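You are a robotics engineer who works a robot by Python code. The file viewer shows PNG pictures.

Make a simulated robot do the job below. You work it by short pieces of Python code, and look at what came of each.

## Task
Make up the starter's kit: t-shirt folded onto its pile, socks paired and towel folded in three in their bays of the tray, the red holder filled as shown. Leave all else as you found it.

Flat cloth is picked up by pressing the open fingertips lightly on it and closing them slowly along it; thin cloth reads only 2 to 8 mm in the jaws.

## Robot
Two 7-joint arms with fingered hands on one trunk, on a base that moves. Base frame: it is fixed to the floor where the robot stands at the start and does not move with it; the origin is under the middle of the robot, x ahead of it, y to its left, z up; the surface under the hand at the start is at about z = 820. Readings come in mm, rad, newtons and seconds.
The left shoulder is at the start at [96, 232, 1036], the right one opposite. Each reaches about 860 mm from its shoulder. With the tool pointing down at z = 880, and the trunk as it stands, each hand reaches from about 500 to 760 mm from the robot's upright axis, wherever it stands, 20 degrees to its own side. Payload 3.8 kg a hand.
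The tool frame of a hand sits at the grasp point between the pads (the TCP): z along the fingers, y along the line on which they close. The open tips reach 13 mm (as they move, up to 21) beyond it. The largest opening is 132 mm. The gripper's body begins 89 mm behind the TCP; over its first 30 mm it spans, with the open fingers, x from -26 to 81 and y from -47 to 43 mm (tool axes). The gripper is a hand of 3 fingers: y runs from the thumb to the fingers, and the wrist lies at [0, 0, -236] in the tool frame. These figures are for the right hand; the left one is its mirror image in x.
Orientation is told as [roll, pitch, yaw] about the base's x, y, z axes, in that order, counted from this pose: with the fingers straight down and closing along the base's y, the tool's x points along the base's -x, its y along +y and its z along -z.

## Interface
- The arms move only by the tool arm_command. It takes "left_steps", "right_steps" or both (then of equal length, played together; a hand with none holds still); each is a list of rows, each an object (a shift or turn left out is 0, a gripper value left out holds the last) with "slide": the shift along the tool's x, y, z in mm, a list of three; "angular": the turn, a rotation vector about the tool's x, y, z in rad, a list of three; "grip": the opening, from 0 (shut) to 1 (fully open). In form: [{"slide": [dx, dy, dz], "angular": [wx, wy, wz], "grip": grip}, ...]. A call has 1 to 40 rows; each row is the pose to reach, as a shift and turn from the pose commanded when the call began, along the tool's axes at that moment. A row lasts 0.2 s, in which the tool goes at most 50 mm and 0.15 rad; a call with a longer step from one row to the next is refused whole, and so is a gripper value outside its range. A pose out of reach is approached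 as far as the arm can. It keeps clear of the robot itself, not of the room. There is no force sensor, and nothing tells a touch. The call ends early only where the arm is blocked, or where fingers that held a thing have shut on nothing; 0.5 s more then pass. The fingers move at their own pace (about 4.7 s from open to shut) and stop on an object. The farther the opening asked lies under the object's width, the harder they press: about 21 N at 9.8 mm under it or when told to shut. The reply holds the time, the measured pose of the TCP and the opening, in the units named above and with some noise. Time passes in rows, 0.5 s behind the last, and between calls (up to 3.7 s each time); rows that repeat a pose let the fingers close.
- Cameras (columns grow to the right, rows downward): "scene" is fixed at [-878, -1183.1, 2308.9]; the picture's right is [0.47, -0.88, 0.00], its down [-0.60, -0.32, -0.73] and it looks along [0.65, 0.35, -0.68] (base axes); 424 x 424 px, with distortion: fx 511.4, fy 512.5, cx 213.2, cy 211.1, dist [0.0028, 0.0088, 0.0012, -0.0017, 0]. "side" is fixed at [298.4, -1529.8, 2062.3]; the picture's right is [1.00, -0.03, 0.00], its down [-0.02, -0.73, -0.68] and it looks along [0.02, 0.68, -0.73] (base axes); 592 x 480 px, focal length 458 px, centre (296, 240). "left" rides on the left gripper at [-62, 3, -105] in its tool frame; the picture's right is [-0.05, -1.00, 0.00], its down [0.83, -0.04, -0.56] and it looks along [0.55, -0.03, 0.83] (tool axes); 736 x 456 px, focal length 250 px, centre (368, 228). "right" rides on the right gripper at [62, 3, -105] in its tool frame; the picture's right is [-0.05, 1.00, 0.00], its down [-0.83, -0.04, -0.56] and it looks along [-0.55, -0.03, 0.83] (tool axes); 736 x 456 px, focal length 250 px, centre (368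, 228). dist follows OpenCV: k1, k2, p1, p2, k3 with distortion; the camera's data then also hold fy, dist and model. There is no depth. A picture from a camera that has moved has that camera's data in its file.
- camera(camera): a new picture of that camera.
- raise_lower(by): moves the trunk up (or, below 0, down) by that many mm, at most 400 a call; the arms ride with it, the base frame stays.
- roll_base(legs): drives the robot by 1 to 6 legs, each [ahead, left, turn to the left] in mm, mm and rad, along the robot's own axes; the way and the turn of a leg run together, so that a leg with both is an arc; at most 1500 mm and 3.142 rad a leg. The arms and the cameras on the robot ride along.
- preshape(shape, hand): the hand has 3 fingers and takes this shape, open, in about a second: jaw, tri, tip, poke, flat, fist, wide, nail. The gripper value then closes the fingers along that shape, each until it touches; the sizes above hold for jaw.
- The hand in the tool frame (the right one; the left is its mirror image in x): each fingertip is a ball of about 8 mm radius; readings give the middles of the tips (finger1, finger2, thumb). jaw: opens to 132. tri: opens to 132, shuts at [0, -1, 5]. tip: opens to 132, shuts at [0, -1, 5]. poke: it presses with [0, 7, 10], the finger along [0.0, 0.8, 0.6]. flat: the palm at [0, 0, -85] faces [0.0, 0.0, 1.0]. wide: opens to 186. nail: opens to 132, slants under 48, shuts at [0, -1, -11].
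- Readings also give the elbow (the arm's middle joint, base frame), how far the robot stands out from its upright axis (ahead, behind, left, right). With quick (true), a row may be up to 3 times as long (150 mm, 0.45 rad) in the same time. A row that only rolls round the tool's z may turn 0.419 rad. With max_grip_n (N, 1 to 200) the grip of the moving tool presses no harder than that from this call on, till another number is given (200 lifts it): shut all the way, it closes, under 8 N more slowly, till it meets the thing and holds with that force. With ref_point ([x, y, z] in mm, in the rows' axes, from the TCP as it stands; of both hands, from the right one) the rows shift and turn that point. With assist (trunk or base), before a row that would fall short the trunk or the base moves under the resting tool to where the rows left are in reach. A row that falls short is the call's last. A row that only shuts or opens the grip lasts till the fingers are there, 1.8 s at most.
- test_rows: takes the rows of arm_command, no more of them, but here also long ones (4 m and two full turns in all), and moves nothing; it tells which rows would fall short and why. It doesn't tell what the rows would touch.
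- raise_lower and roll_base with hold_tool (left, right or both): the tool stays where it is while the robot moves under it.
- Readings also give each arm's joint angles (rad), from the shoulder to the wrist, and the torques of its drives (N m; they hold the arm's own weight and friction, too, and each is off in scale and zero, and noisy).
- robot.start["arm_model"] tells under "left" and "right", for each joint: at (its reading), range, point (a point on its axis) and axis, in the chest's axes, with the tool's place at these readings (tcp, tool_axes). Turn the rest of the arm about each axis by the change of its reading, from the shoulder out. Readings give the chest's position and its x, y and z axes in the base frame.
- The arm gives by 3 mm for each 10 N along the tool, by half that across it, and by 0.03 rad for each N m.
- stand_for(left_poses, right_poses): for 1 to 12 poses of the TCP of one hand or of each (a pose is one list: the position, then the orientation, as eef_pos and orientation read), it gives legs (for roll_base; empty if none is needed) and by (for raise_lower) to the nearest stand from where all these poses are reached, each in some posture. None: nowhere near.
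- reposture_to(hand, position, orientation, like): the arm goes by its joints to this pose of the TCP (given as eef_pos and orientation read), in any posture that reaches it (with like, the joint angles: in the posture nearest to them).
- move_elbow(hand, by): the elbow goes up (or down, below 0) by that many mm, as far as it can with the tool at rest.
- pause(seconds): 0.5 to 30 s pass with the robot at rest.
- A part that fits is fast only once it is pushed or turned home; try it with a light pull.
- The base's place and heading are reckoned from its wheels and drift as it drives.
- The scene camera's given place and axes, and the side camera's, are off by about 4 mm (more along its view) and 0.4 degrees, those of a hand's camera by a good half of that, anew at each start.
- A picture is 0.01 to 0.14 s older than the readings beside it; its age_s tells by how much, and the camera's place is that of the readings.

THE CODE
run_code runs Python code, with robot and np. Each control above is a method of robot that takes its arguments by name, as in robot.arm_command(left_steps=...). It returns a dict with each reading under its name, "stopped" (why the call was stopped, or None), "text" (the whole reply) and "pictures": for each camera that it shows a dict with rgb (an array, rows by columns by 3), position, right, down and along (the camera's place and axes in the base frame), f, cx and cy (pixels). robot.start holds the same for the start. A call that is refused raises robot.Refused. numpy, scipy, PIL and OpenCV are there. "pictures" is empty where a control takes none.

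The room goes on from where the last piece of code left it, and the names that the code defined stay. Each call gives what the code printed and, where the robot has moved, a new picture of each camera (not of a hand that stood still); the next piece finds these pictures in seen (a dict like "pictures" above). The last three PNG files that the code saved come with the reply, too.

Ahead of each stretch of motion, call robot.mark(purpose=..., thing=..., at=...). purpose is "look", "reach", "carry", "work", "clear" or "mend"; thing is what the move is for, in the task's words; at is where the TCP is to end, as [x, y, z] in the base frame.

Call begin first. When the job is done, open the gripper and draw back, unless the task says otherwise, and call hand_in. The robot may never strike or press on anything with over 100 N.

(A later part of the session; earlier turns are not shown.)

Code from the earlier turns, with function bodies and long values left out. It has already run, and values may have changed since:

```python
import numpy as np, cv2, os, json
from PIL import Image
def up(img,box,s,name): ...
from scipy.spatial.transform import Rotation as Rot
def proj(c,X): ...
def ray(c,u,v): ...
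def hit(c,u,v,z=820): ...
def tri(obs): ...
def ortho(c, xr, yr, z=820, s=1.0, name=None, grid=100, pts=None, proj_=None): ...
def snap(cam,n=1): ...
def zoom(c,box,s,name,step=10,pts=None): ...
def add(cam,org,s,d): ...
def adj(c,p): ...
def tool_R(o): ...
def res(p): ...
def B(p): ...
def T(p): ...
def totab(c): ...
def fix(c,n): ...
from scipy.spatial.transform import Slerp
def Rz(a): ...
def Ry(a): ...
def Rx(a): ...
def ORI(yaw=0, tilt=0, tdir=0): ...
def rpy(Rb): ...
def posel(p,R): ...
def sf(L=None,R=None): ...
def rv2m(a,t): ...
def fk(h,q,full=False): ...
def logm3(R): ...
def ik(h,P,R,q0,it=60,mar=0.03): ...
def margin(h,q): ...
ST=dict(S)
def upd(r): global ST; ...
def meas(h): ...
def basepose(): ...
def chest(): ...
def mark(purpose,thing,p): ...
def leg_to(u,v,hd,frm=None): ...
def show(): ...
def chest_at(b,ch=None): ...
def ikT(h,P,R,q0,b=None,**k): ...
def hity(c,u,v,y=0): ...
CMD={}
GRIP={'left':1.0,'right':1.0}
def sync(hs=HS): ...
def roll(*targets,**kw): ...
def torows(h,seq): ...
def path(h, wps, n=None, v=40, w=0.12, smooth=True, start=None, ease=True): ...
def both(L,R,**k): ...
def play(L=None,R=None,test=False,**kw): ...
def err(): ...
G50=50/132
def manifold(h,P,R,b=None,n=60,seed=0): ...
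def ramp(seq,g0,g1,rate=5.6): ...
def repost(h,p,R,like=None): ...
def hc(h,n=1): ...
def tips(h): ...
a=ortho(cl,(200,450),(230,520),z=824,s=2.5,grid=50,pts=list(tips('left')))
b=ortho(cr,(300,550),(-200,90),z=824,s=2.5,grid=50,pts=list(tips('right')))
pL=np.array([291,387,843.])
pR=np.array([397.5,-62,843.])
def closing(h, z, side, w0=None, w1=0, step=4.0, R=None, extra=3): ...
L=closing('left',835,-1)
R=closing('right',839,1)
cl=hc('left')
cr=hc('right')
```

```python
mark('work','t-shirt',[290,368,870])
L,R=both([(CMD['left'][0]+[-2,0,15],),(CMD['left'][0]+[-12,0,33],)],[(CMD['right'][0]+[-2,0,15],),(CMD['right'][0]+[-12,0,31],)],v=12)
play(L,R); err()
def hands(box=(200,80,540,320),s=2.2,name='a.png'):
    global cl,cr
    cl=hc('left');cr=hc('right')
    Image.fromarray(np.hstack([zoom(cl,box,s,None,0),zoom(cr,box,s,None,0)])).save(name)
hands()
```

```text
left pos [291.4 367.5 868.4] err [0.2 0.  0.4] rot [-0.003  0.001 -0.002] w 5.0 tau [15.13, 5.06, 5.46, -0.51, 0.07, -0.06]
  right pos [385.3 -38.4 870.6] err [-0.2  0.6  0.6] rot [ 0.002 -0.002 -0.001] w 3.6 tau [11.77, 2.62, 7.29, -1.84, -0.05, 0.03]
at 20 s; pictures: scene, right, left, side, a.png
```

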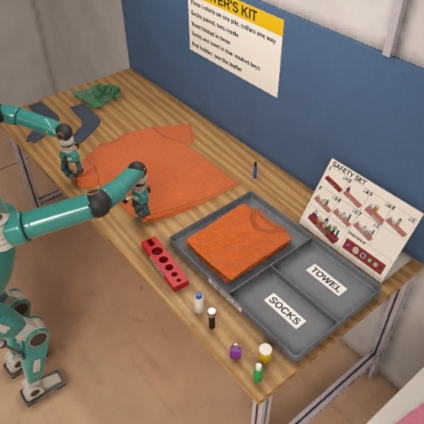

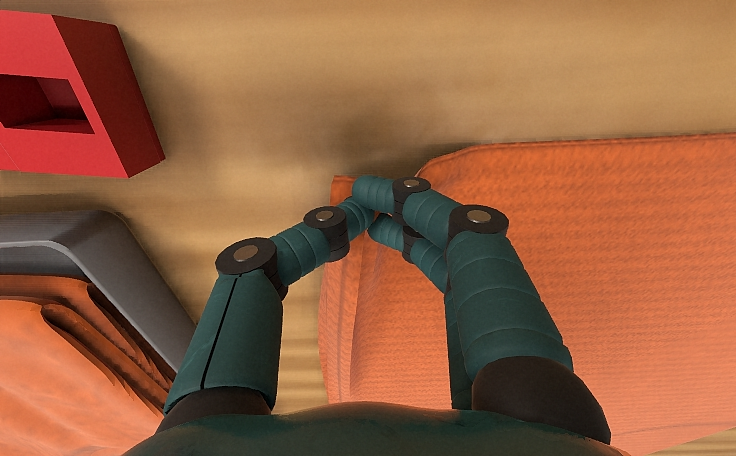

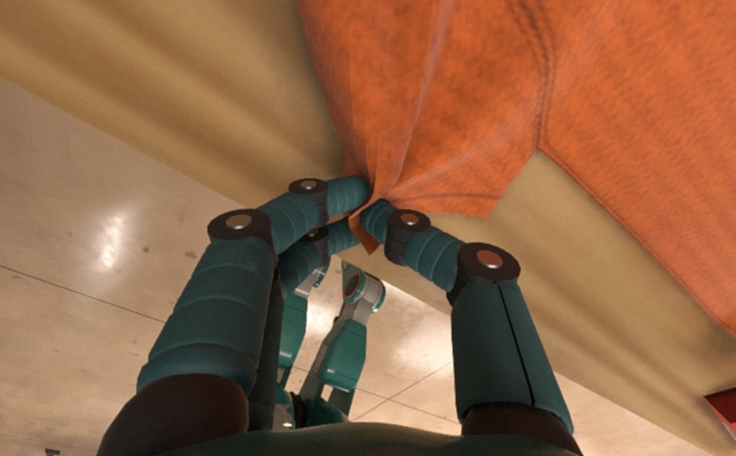

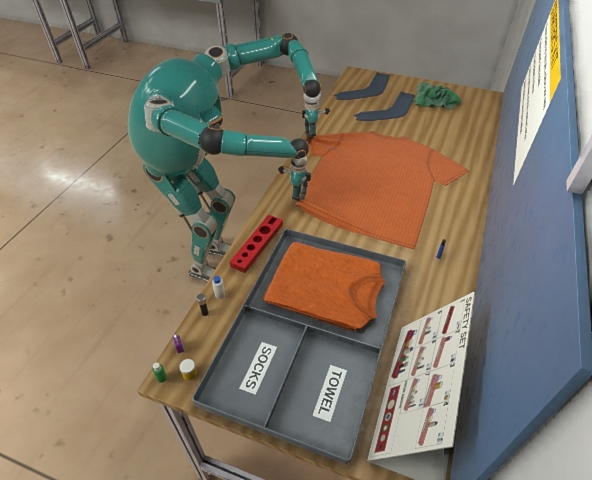

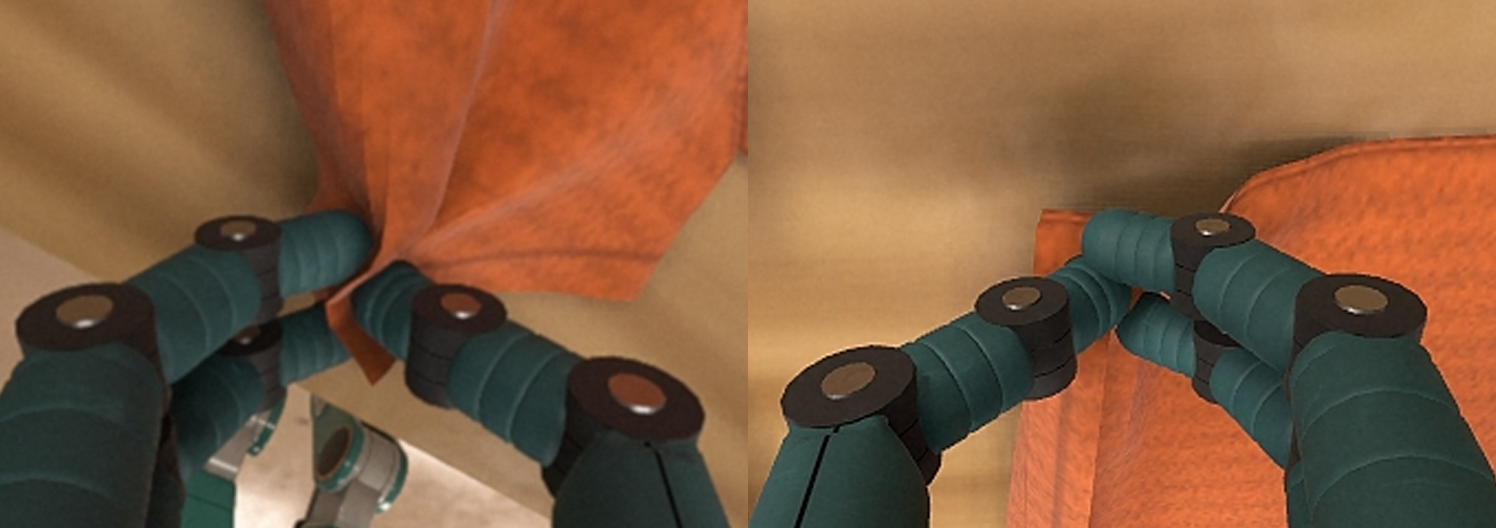

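```python
mark('work','t-shirt',[123,372,868])
L,R=both([([123,372,868],)],[([219,-80,866],)],v=20)
play(L,R); err()
def sidemap(xr=(100,1100),yr=(-300,800),z=824,s=1.1,name='b.png',n=3,pts=None,grid=50):
    global cs
    cs=fix(snap('side',n),'side'); return ortho(cs,xr,yr,z=z,s=s,name=name,pts=pts,grid=grid)
sidemap();
```

```text
left pos [122.8 372.  867.2] err [-0.2 -0.  -0.8] rot [-0.001  0.002 -0.002] w 5.0 tau [9.81, 3.61, 4.01, 0.33, 0.15, 0.06]
  right pos [218.9 -79.8 865.9] err [-0.1  0.2 -0.1] rot [-0.002  0.003 -0.001] w 3.6 tau [7.69, 1.74, 7.99, -1.12, -0.07, 0.09]
at 23 s; pictures: scene, right, left, side, b.png
```

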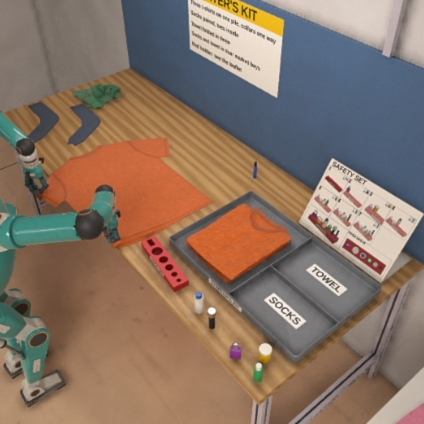

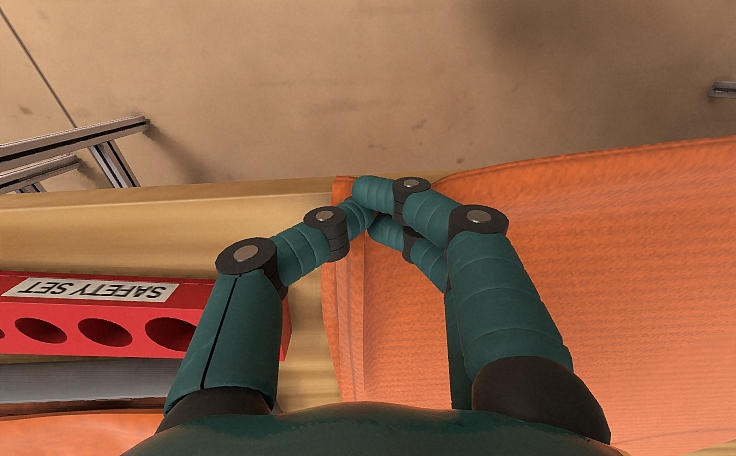

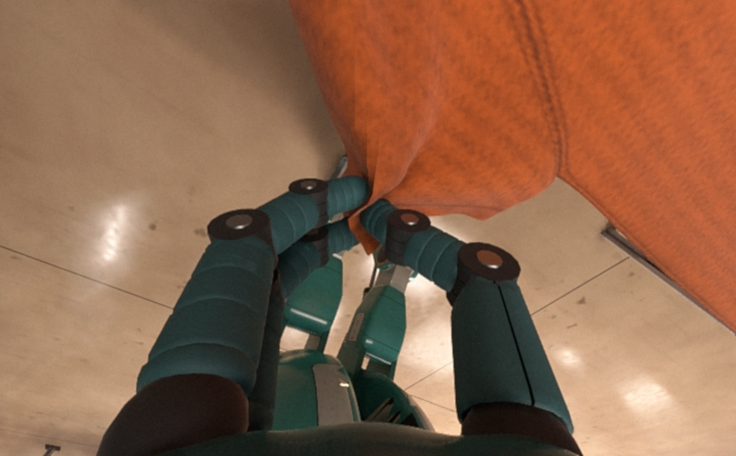

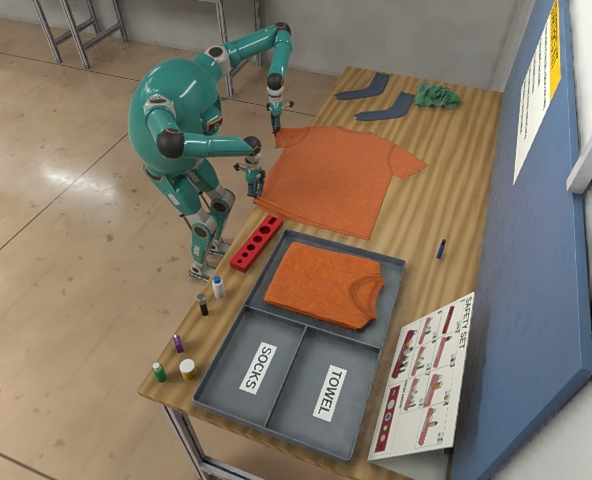

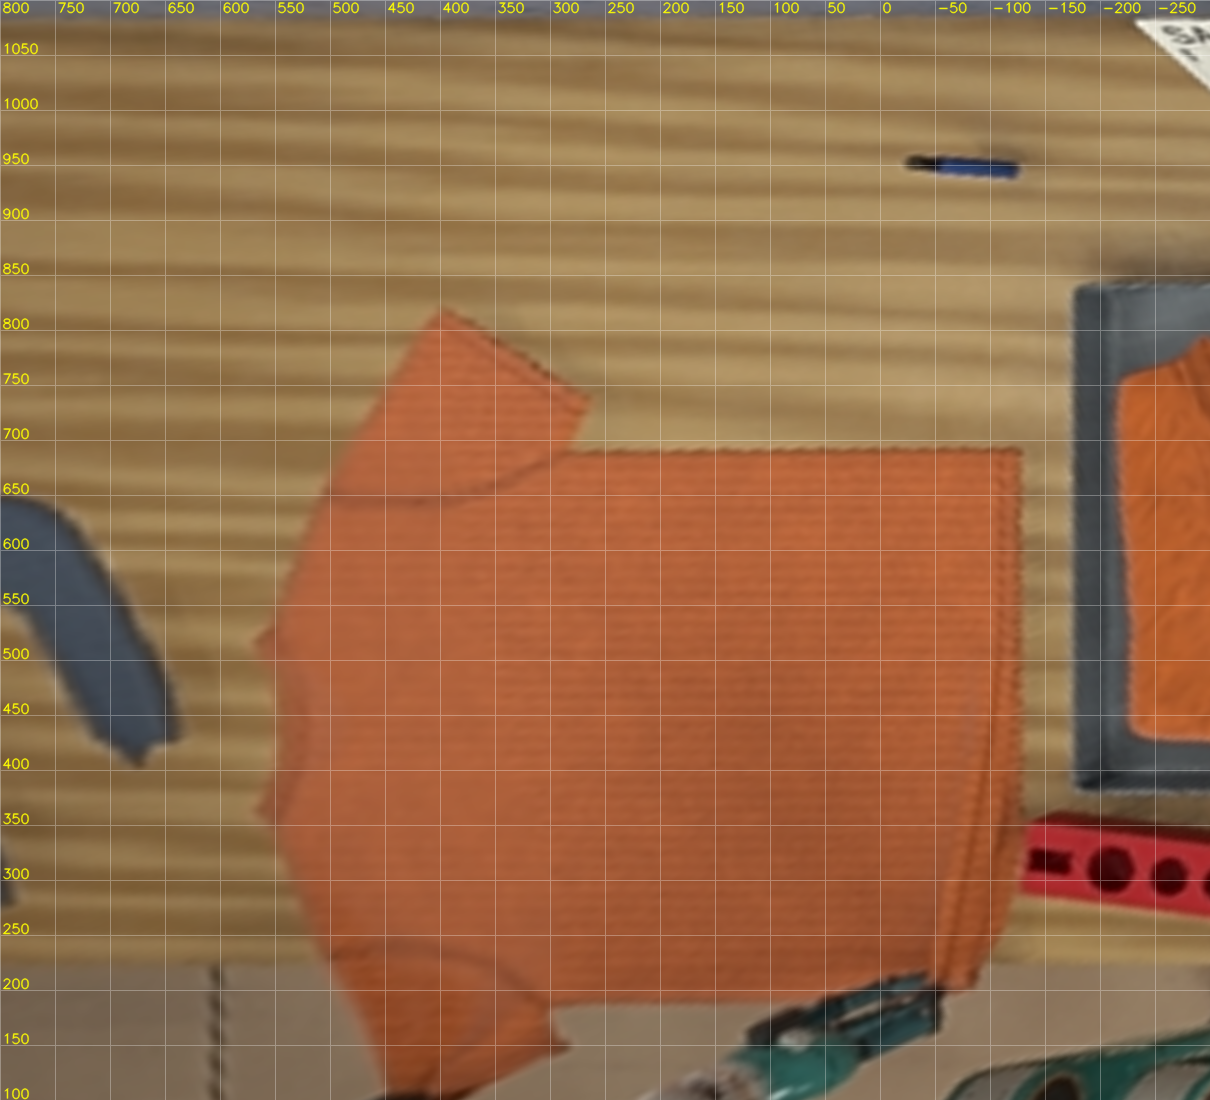

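```python
def arc(h,p1,top,R1=None,n=20,zend=None,g=None):
    p0,R0=CMD[h]; p1=np.array(p1,float); R1=R0 if R1 is None else R1
    k=np.arange(n)+0.5; vv=np.minimum(1,np.minimum(k+0.5,n-k+0.3)/2.5); t=np.cumsum(vv)/vv.sum()
    sl=Slerp([0,1],Rot.from_matrix([R0,R1]))
    a=0.25; th=a+(np.pi-2*a)*t
    s=(np.cos(a)-np.cos(th))/(2*np.cos(a)); hh=(np.sin(th)-np.sin(a))/(1-np.sin(a))
    out=[]
    for i in range(n):
        p=p0+(p1-p0)*s[i]; p[2]+=hh[i]*(top-(p0[2]+p1[2])/2)
        out.append((p,sl(t[i]).as_matrix(),GRIP[h] if g is None else g))
    return out
L=arc('left',[470,364,856],980,ORI(-28,14),n=22); R=arc('right',[375,-98,853],900,n=22)
r=play(L,R,test=True)
if 'every row' in r['text']:
    mark('work','t-shirt',L[-1][0]); play(L,R); err(); sidemap((150,900),(-250,700),s=1.3); hands((100,30,640,400),1.4)
```

```text
TEST 22 rows: every row is in reach
left fingertips at the last pose, as now bent (base frame): [[587.0, 150.0, 856.0], [573.0, 169.0, 851.0], [570.0, 152.0, 855.0]]
right fingertips at the last pose, as now bent (base frame): [[298.0, -228.0, 851.0], [322.0, -232.0, 849.0], [307.0, -239.0, 852.0]]
  left pos [470.  364.  855.7] err [-0.   0.  -0.3] rot [0.001 0.    0.005] w 2.9 tau [18.39, 6.74, 3.86, -0.07, -0.24, -0.27]
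  right pos [374.5 -97.7 852.7] err [-0.5  0.3 -0.3] rot [ 0.003 -0.002  0.001] w 3.2 tau [11.86, 3.72, 7.15, -1.51, -0.31, -0.08]
at 28 s; pictures: scene, right, left, side, b.png, a.png
```

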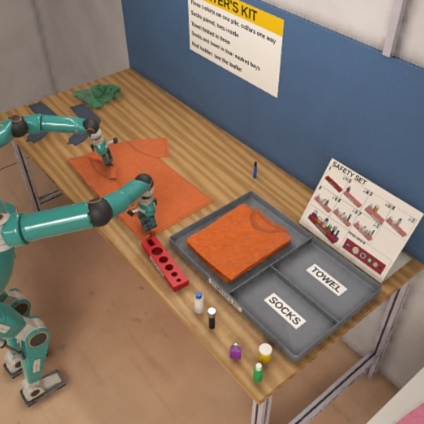

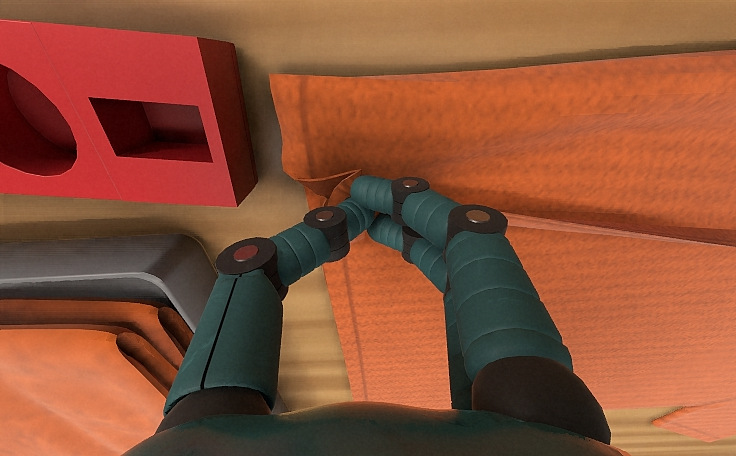

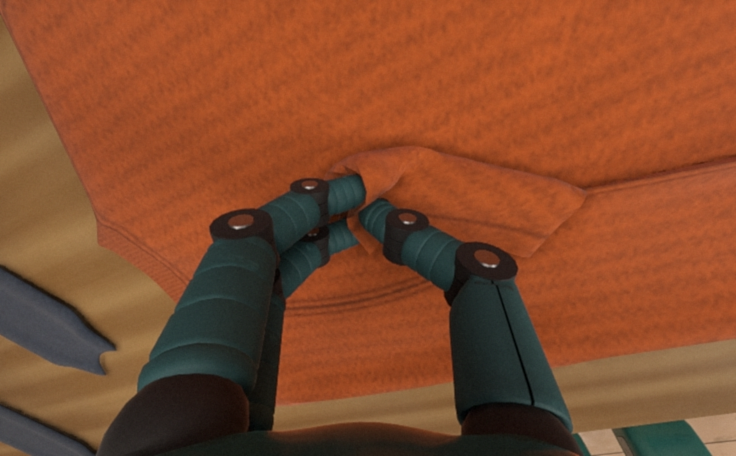

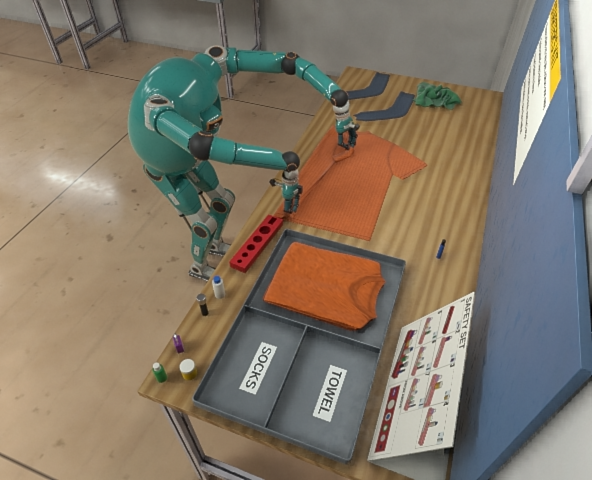

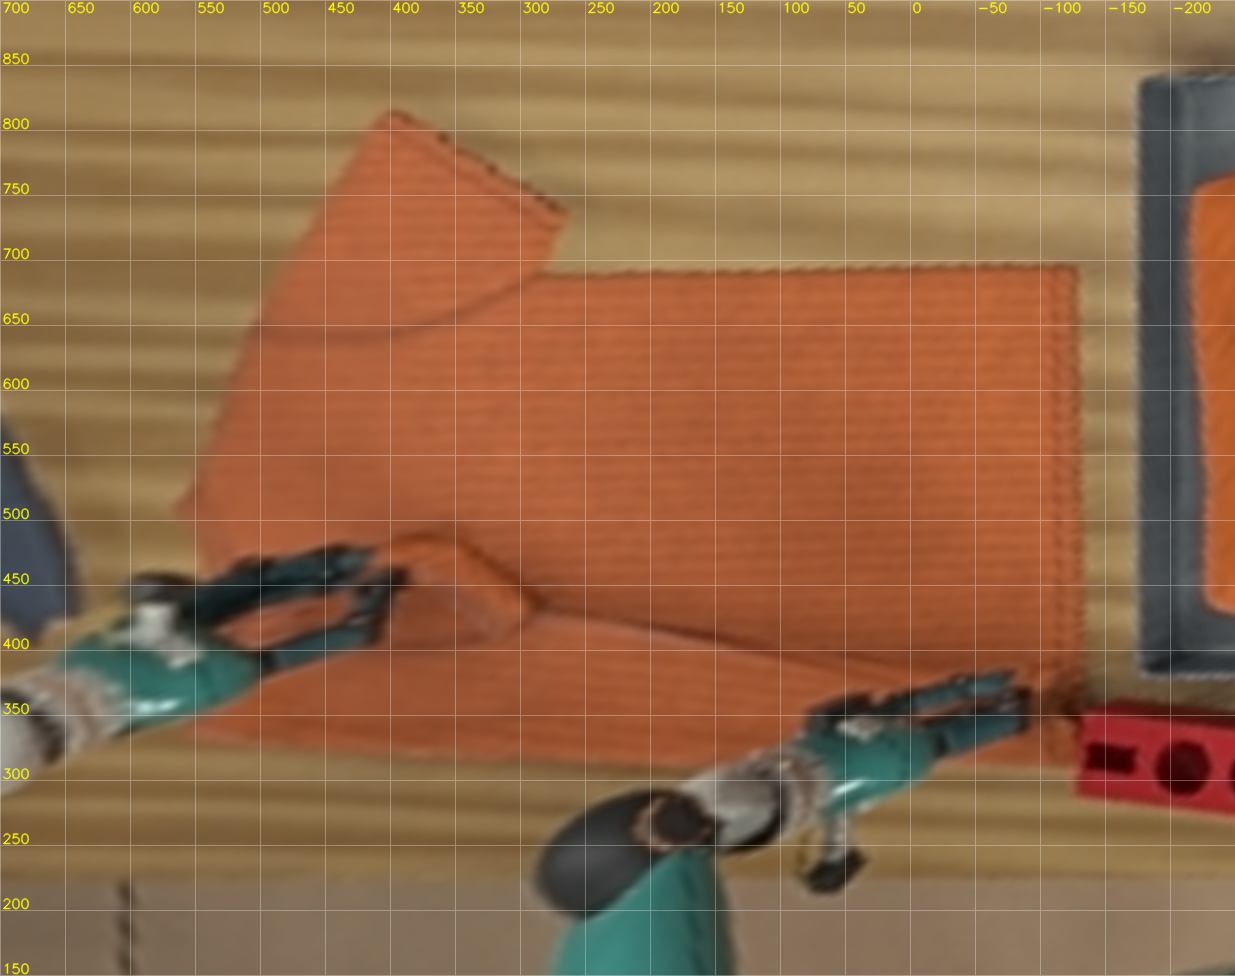

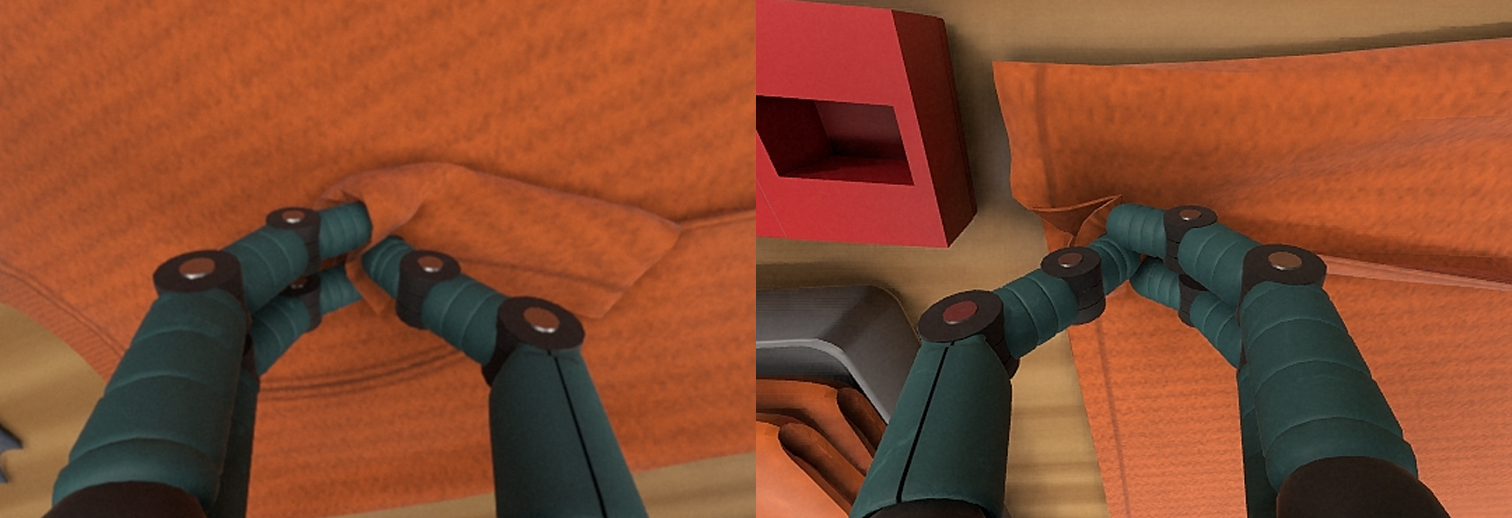

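```python
G30=32/132
pl,Rl=CMD['left'];pr,Rr=CMD['right']
L=[(pl+[1*i,0,-0.5*i],Rl,G30*(i+1)/6) for i in range(6)]
R=[(pr+[1*i,0,-0.5*i],Rr,G30*(i+1)/6) for i in range(6)]
L+=path('left',[(pl+[25,-5,8],ORI(-28,22)),(pl+[30,0,40],ORI(-28,24)),(pl+[0,10,110],ORI(-15,20),G50)],start=L[-1],n=10)
R+=path('right',[(pr+[30,0,6],Rr),(pr+[45,0,40],Rr),(pr+[50,5,110],Rr,G50)],start=R[-1],n=10)
r=play(L,R,test=True)
if 'every row' in r['text']:
    mark('clear','t-shirt',L[-1][0]); play(L,R); err(); sidemap((150,900),(-250,700),s=1.3)
```

```text
TEST 16 rows: every row is in reach
left fingertips at the last pose, as now bent (base frame): [[592.0, 163.0, 967.0], [574.0, 177.0, 959.0], [575.0, 160.0, 964.0]]
right fingertips at the last pose, as now bent (base frame): [[346.0, -244.0, 962.0], [371.0, -247.0, 959.0], [355.0, -253.0, 962.0]]
  left pos [470.5 374.3 965.7] err [ 0.5  0.3 -0.3] rot [-0.001 -0.005  0.001] w 49.7 tau [17.64, 4.94, 5.29, -1.01, -0.18, -0.28]
  right pos [424.7 -92.5 962.8] err [-0.3  0.5 -0.2] rot [ 0.003 -0.    -0.001] w 49.7 tau [12.44, 2.84, 5.88, -1.9, -0.13, -0.1]
at 32 s; pictures: scene, right, left, side, b.png
```

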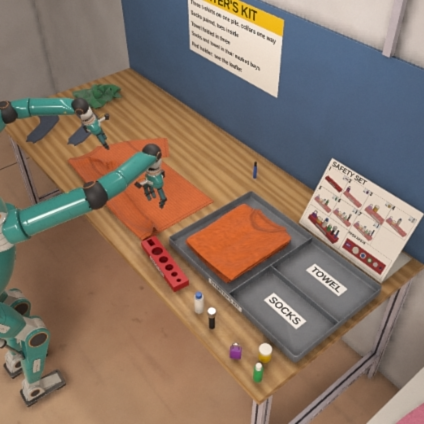

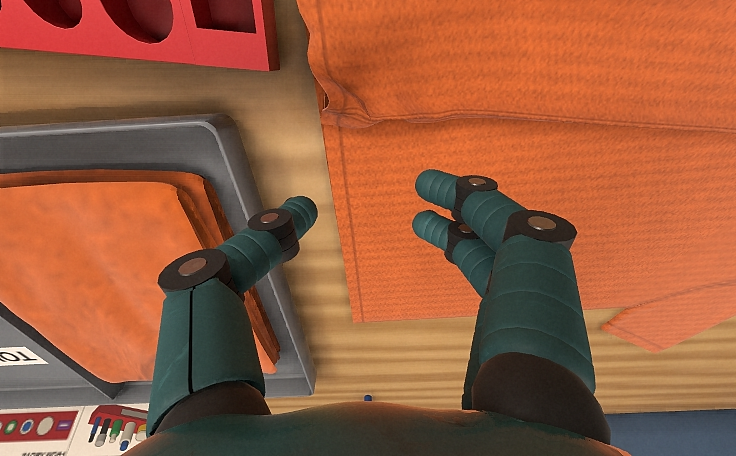

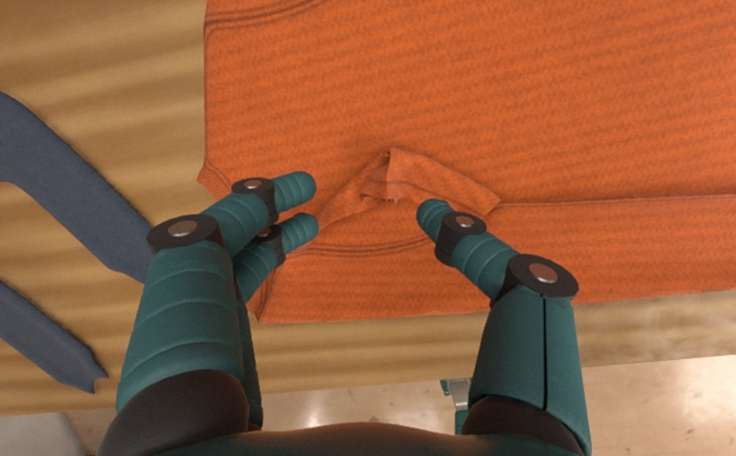

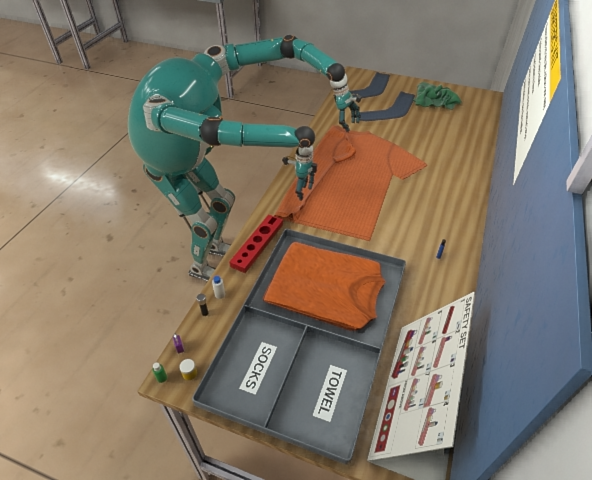

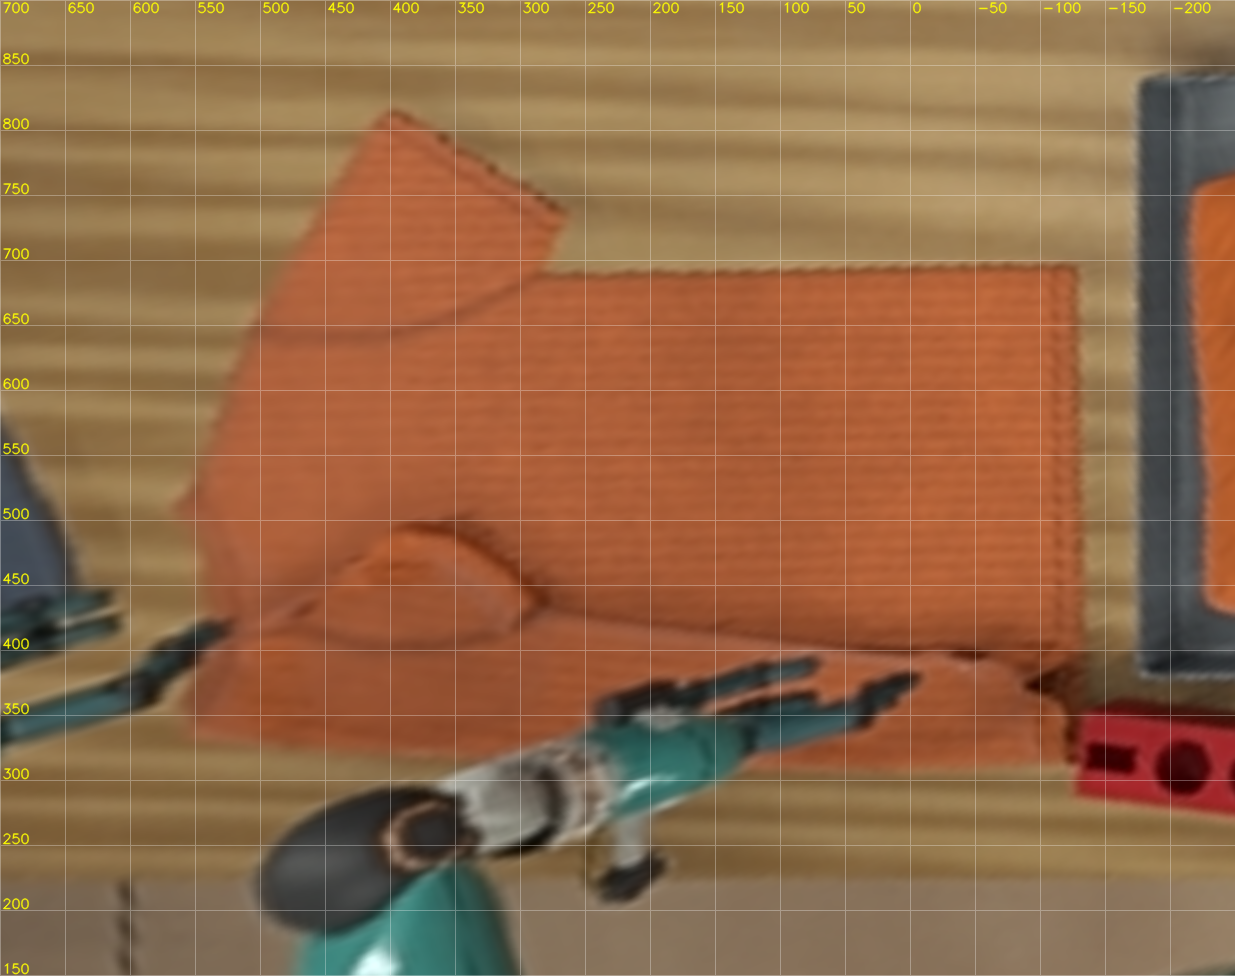

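```python
cl=hc('left',3);cr=hc('right',3)
zoom(cl,(180,100,560,340),3.5,'a.png',20)
zoom(cr,(250,0,520,200),4,'b.png',20)
ortho(cl,(280,620),(180,620),z=828,s=2.5,grid=50,name='c.png');
```

```text
at 32 s; pictures: a.png, b.png, c.png
```

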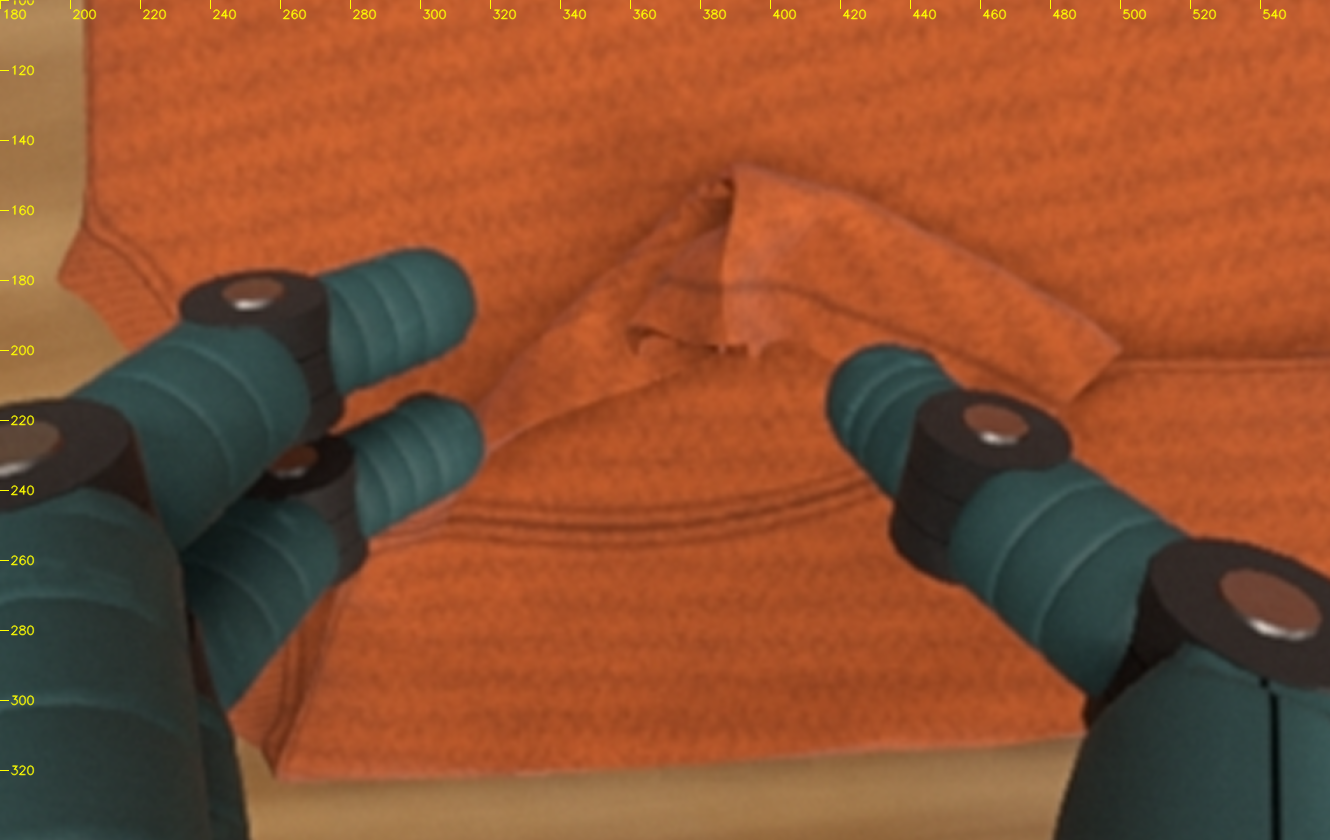

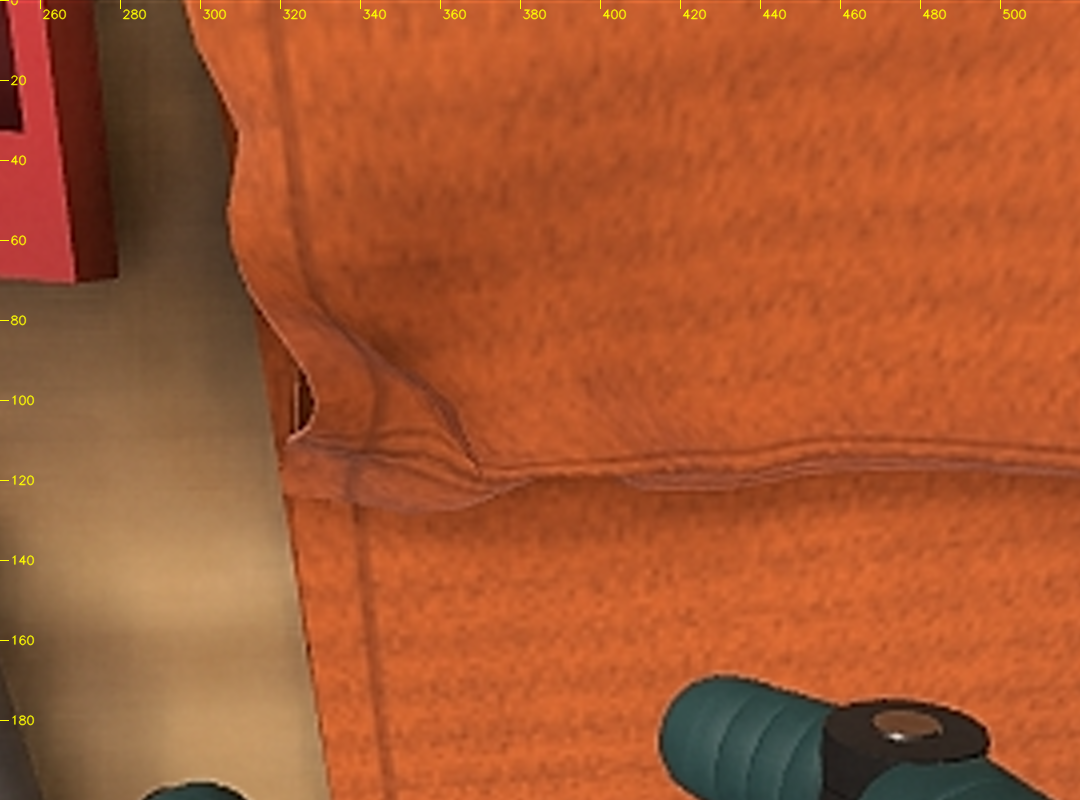

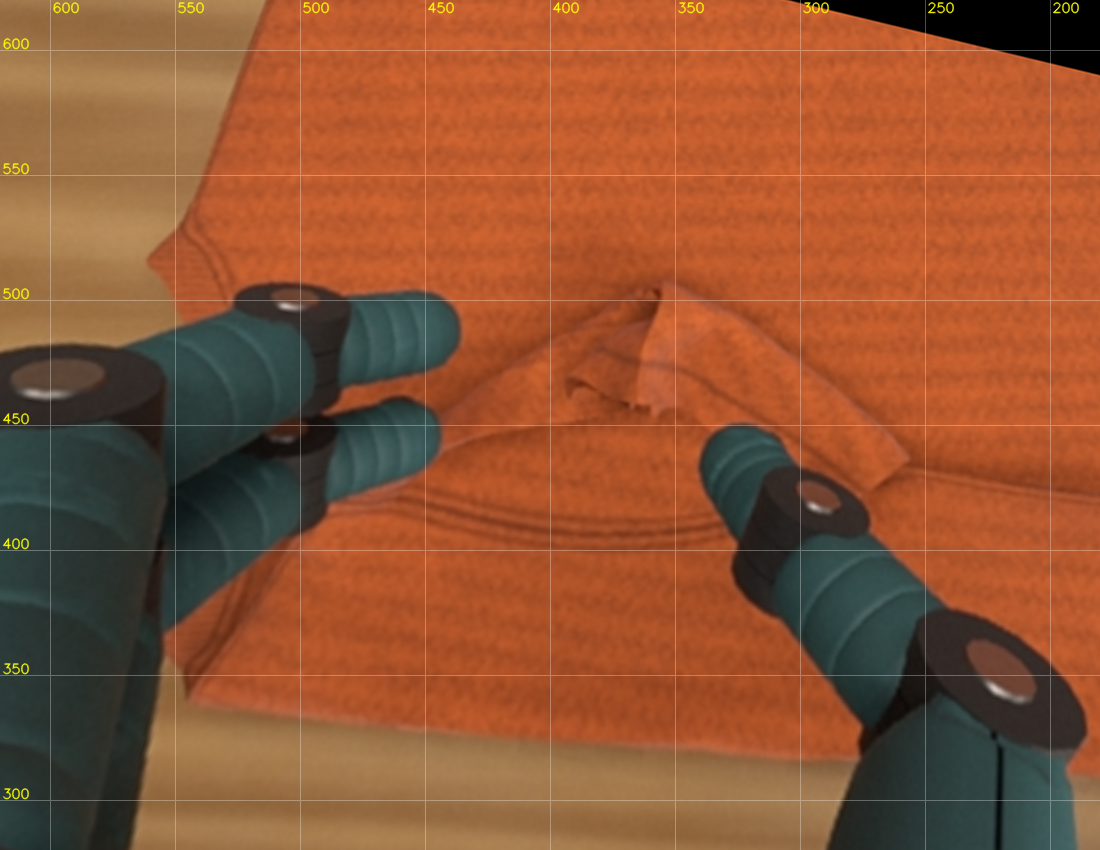

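```python
def touch(h,zs,thr=0.9,other=None):
    # lower through heights zs until the tool stays above its aim
    for z in zs:
        p,R=CMD[h]; p=p.copy(); p[2]=z
        play(**{('L' if h=='left' else 'R'):[(p,R,GRIP[h])]})
        e=meas(h)[0][2]-z
        print('  touch',h,z,round(e,1))
        if e>thr: return z+e
    return None
mark('mend','t-shirt',[388,452,839])
L=path('left',[([395,445,880],ORI(0)),([390,452,843],ORI(0))],v=30)
play(L); err()
zc=touch('left',[840,838.5,837]); print(zc)
p=CMD['left'][0]
play(path('left',[(p+[-22,0,0],)],v=8)); err()
sidemap((200,850),(150,700),s=1.6,name='b.png'); cl=hc('left',2); ortho(cl,(260,620),(280,620),z=828,s=2.5,grid=50,name='c.png');
```

```text
left pos [389.3 452.1 843. ] err [-0.7  0.1 -0. ] rot [-0.002  0.004  0.   ] w 49.7 tau [16.25, 5.96, 4.62, -0.6, -0.09, -0.13]
  right pos [424.5 -92.8 962.8] err [-0.5  0.2 -0.2] rot [ 0.003 -0.    -0.001] w 49.7 tau [12.47, 2.63, 5.95, -1.9, -0.1, -0.1]
  touch left 840 0.6
  touch left 838.5 1.4
839.8999999999999
  left pos [368.7 451.1 840.3] err [ 0.7 -0.9  1.8] rot [ 0.    -0.003  0.001] w 49.3 tau [12.98, 6.2, 3.79, 0.23, 0.27, 0.26]
  right pos [424.4 -92.8 962.7] err [-0.6  0.2 -0.3] rot [ 0.003 -0.    -0.001] w 49.7 tau [12.89, 3.01, 5.95, -1.91, -0.14, -0.08]
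at 36 s; pictures: scene, left, side, b.png, c.png
```

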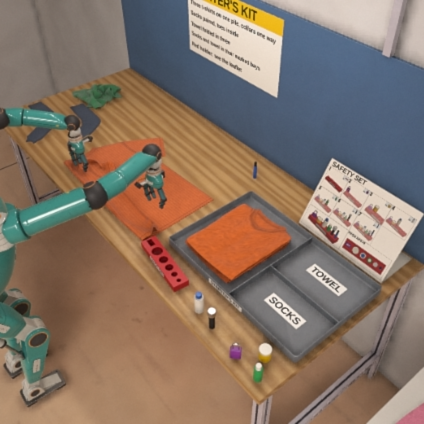

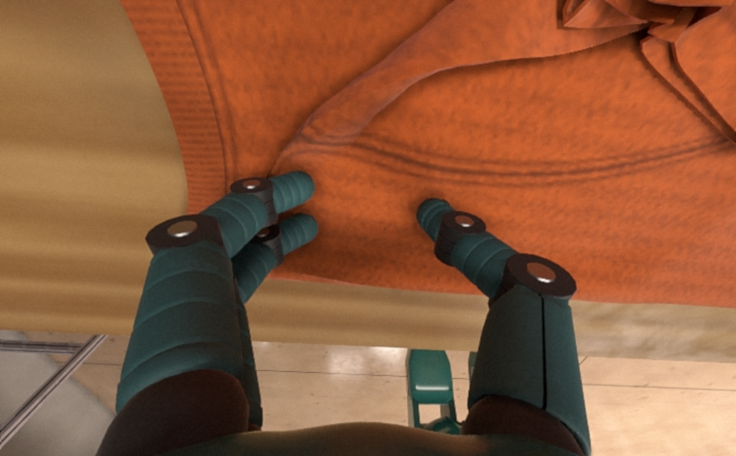

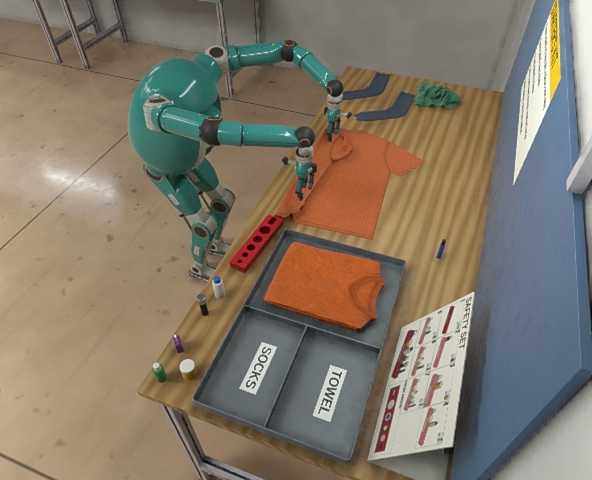

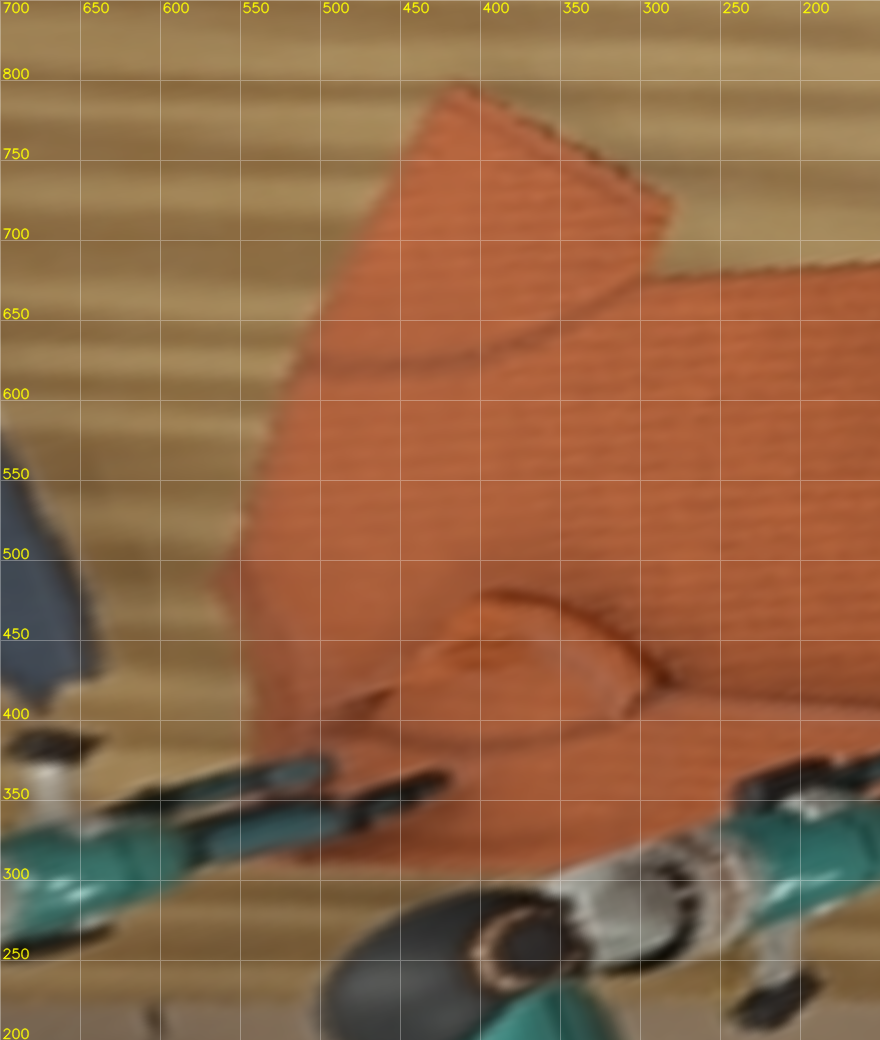

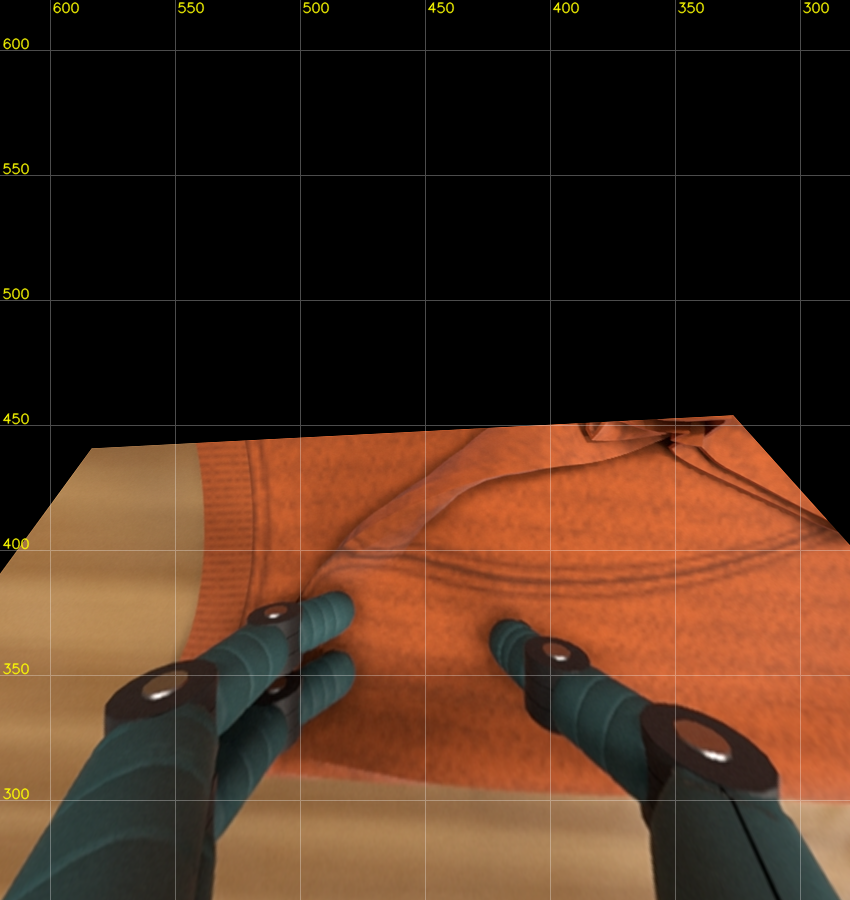

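```python
G28=28/132
mark('reach','t-shirt',[770,405,890])
L=ramp(path('left',[([372,450,870],ORI(0)),([425,425,935],ORI(10,12))],n=7),G50,G28)
R=ramp(path('right',[([400,-88,935],ORI(0))],n=7),G50,G28)
play(L,R)
r=roll((70,165,0)); show(); err()
sidemap((250,900),(-250,700),s=1.3);
cl=hc('left',2);cr=hc('right',2)
a=ortho(cl,(600,860),(230,520),z=824,s=2.5,grid=50,pts=list(tips('left')))
b=ortho(cr,(560,820),(-230,60),z=824,s=2.5,grid=50,pts=list(tips('right')))
Image.fromarray(np.hstack([a,b])).save('c.png')
```

```text
t 40.4 base [ 72.6 167.9   0.3] stopped None
  left [727.7 423.5 934.3] z [ 0.2   0.   -0.98] y [-0.17  0.98 -0.03] w 28.1 q [ 1.89  1.06 -1.44  1.26 -1.52  1.34 -0.78]
  right [703.7 -89.1 934.5] z [-0.  0. -1.] y [-0.  1.  0.] w 28.4 q [ 2.02  0.98 -1.68  1.1  -1.23  1.43  2.07]
  left pos [727.7 423.5 934.3] err [ 1.8 -6.5 -0.7] rot [ 0.001  0.004 -0.005] w 28.1 tau [17.07, 5.63, 4.9, -0.67, -0.12, -0.21]
  right pos [703.7 -89.1 934.5] err [ 0.7 -6.  -0.5] rot [ 0.002  0.    -0.003] w 28.4 tau [12.56, 2.94, 7.29, -1.78, -0.12, -0.01]
at 40 s; pictures: scene, right, left, side, b.png, c.png
```

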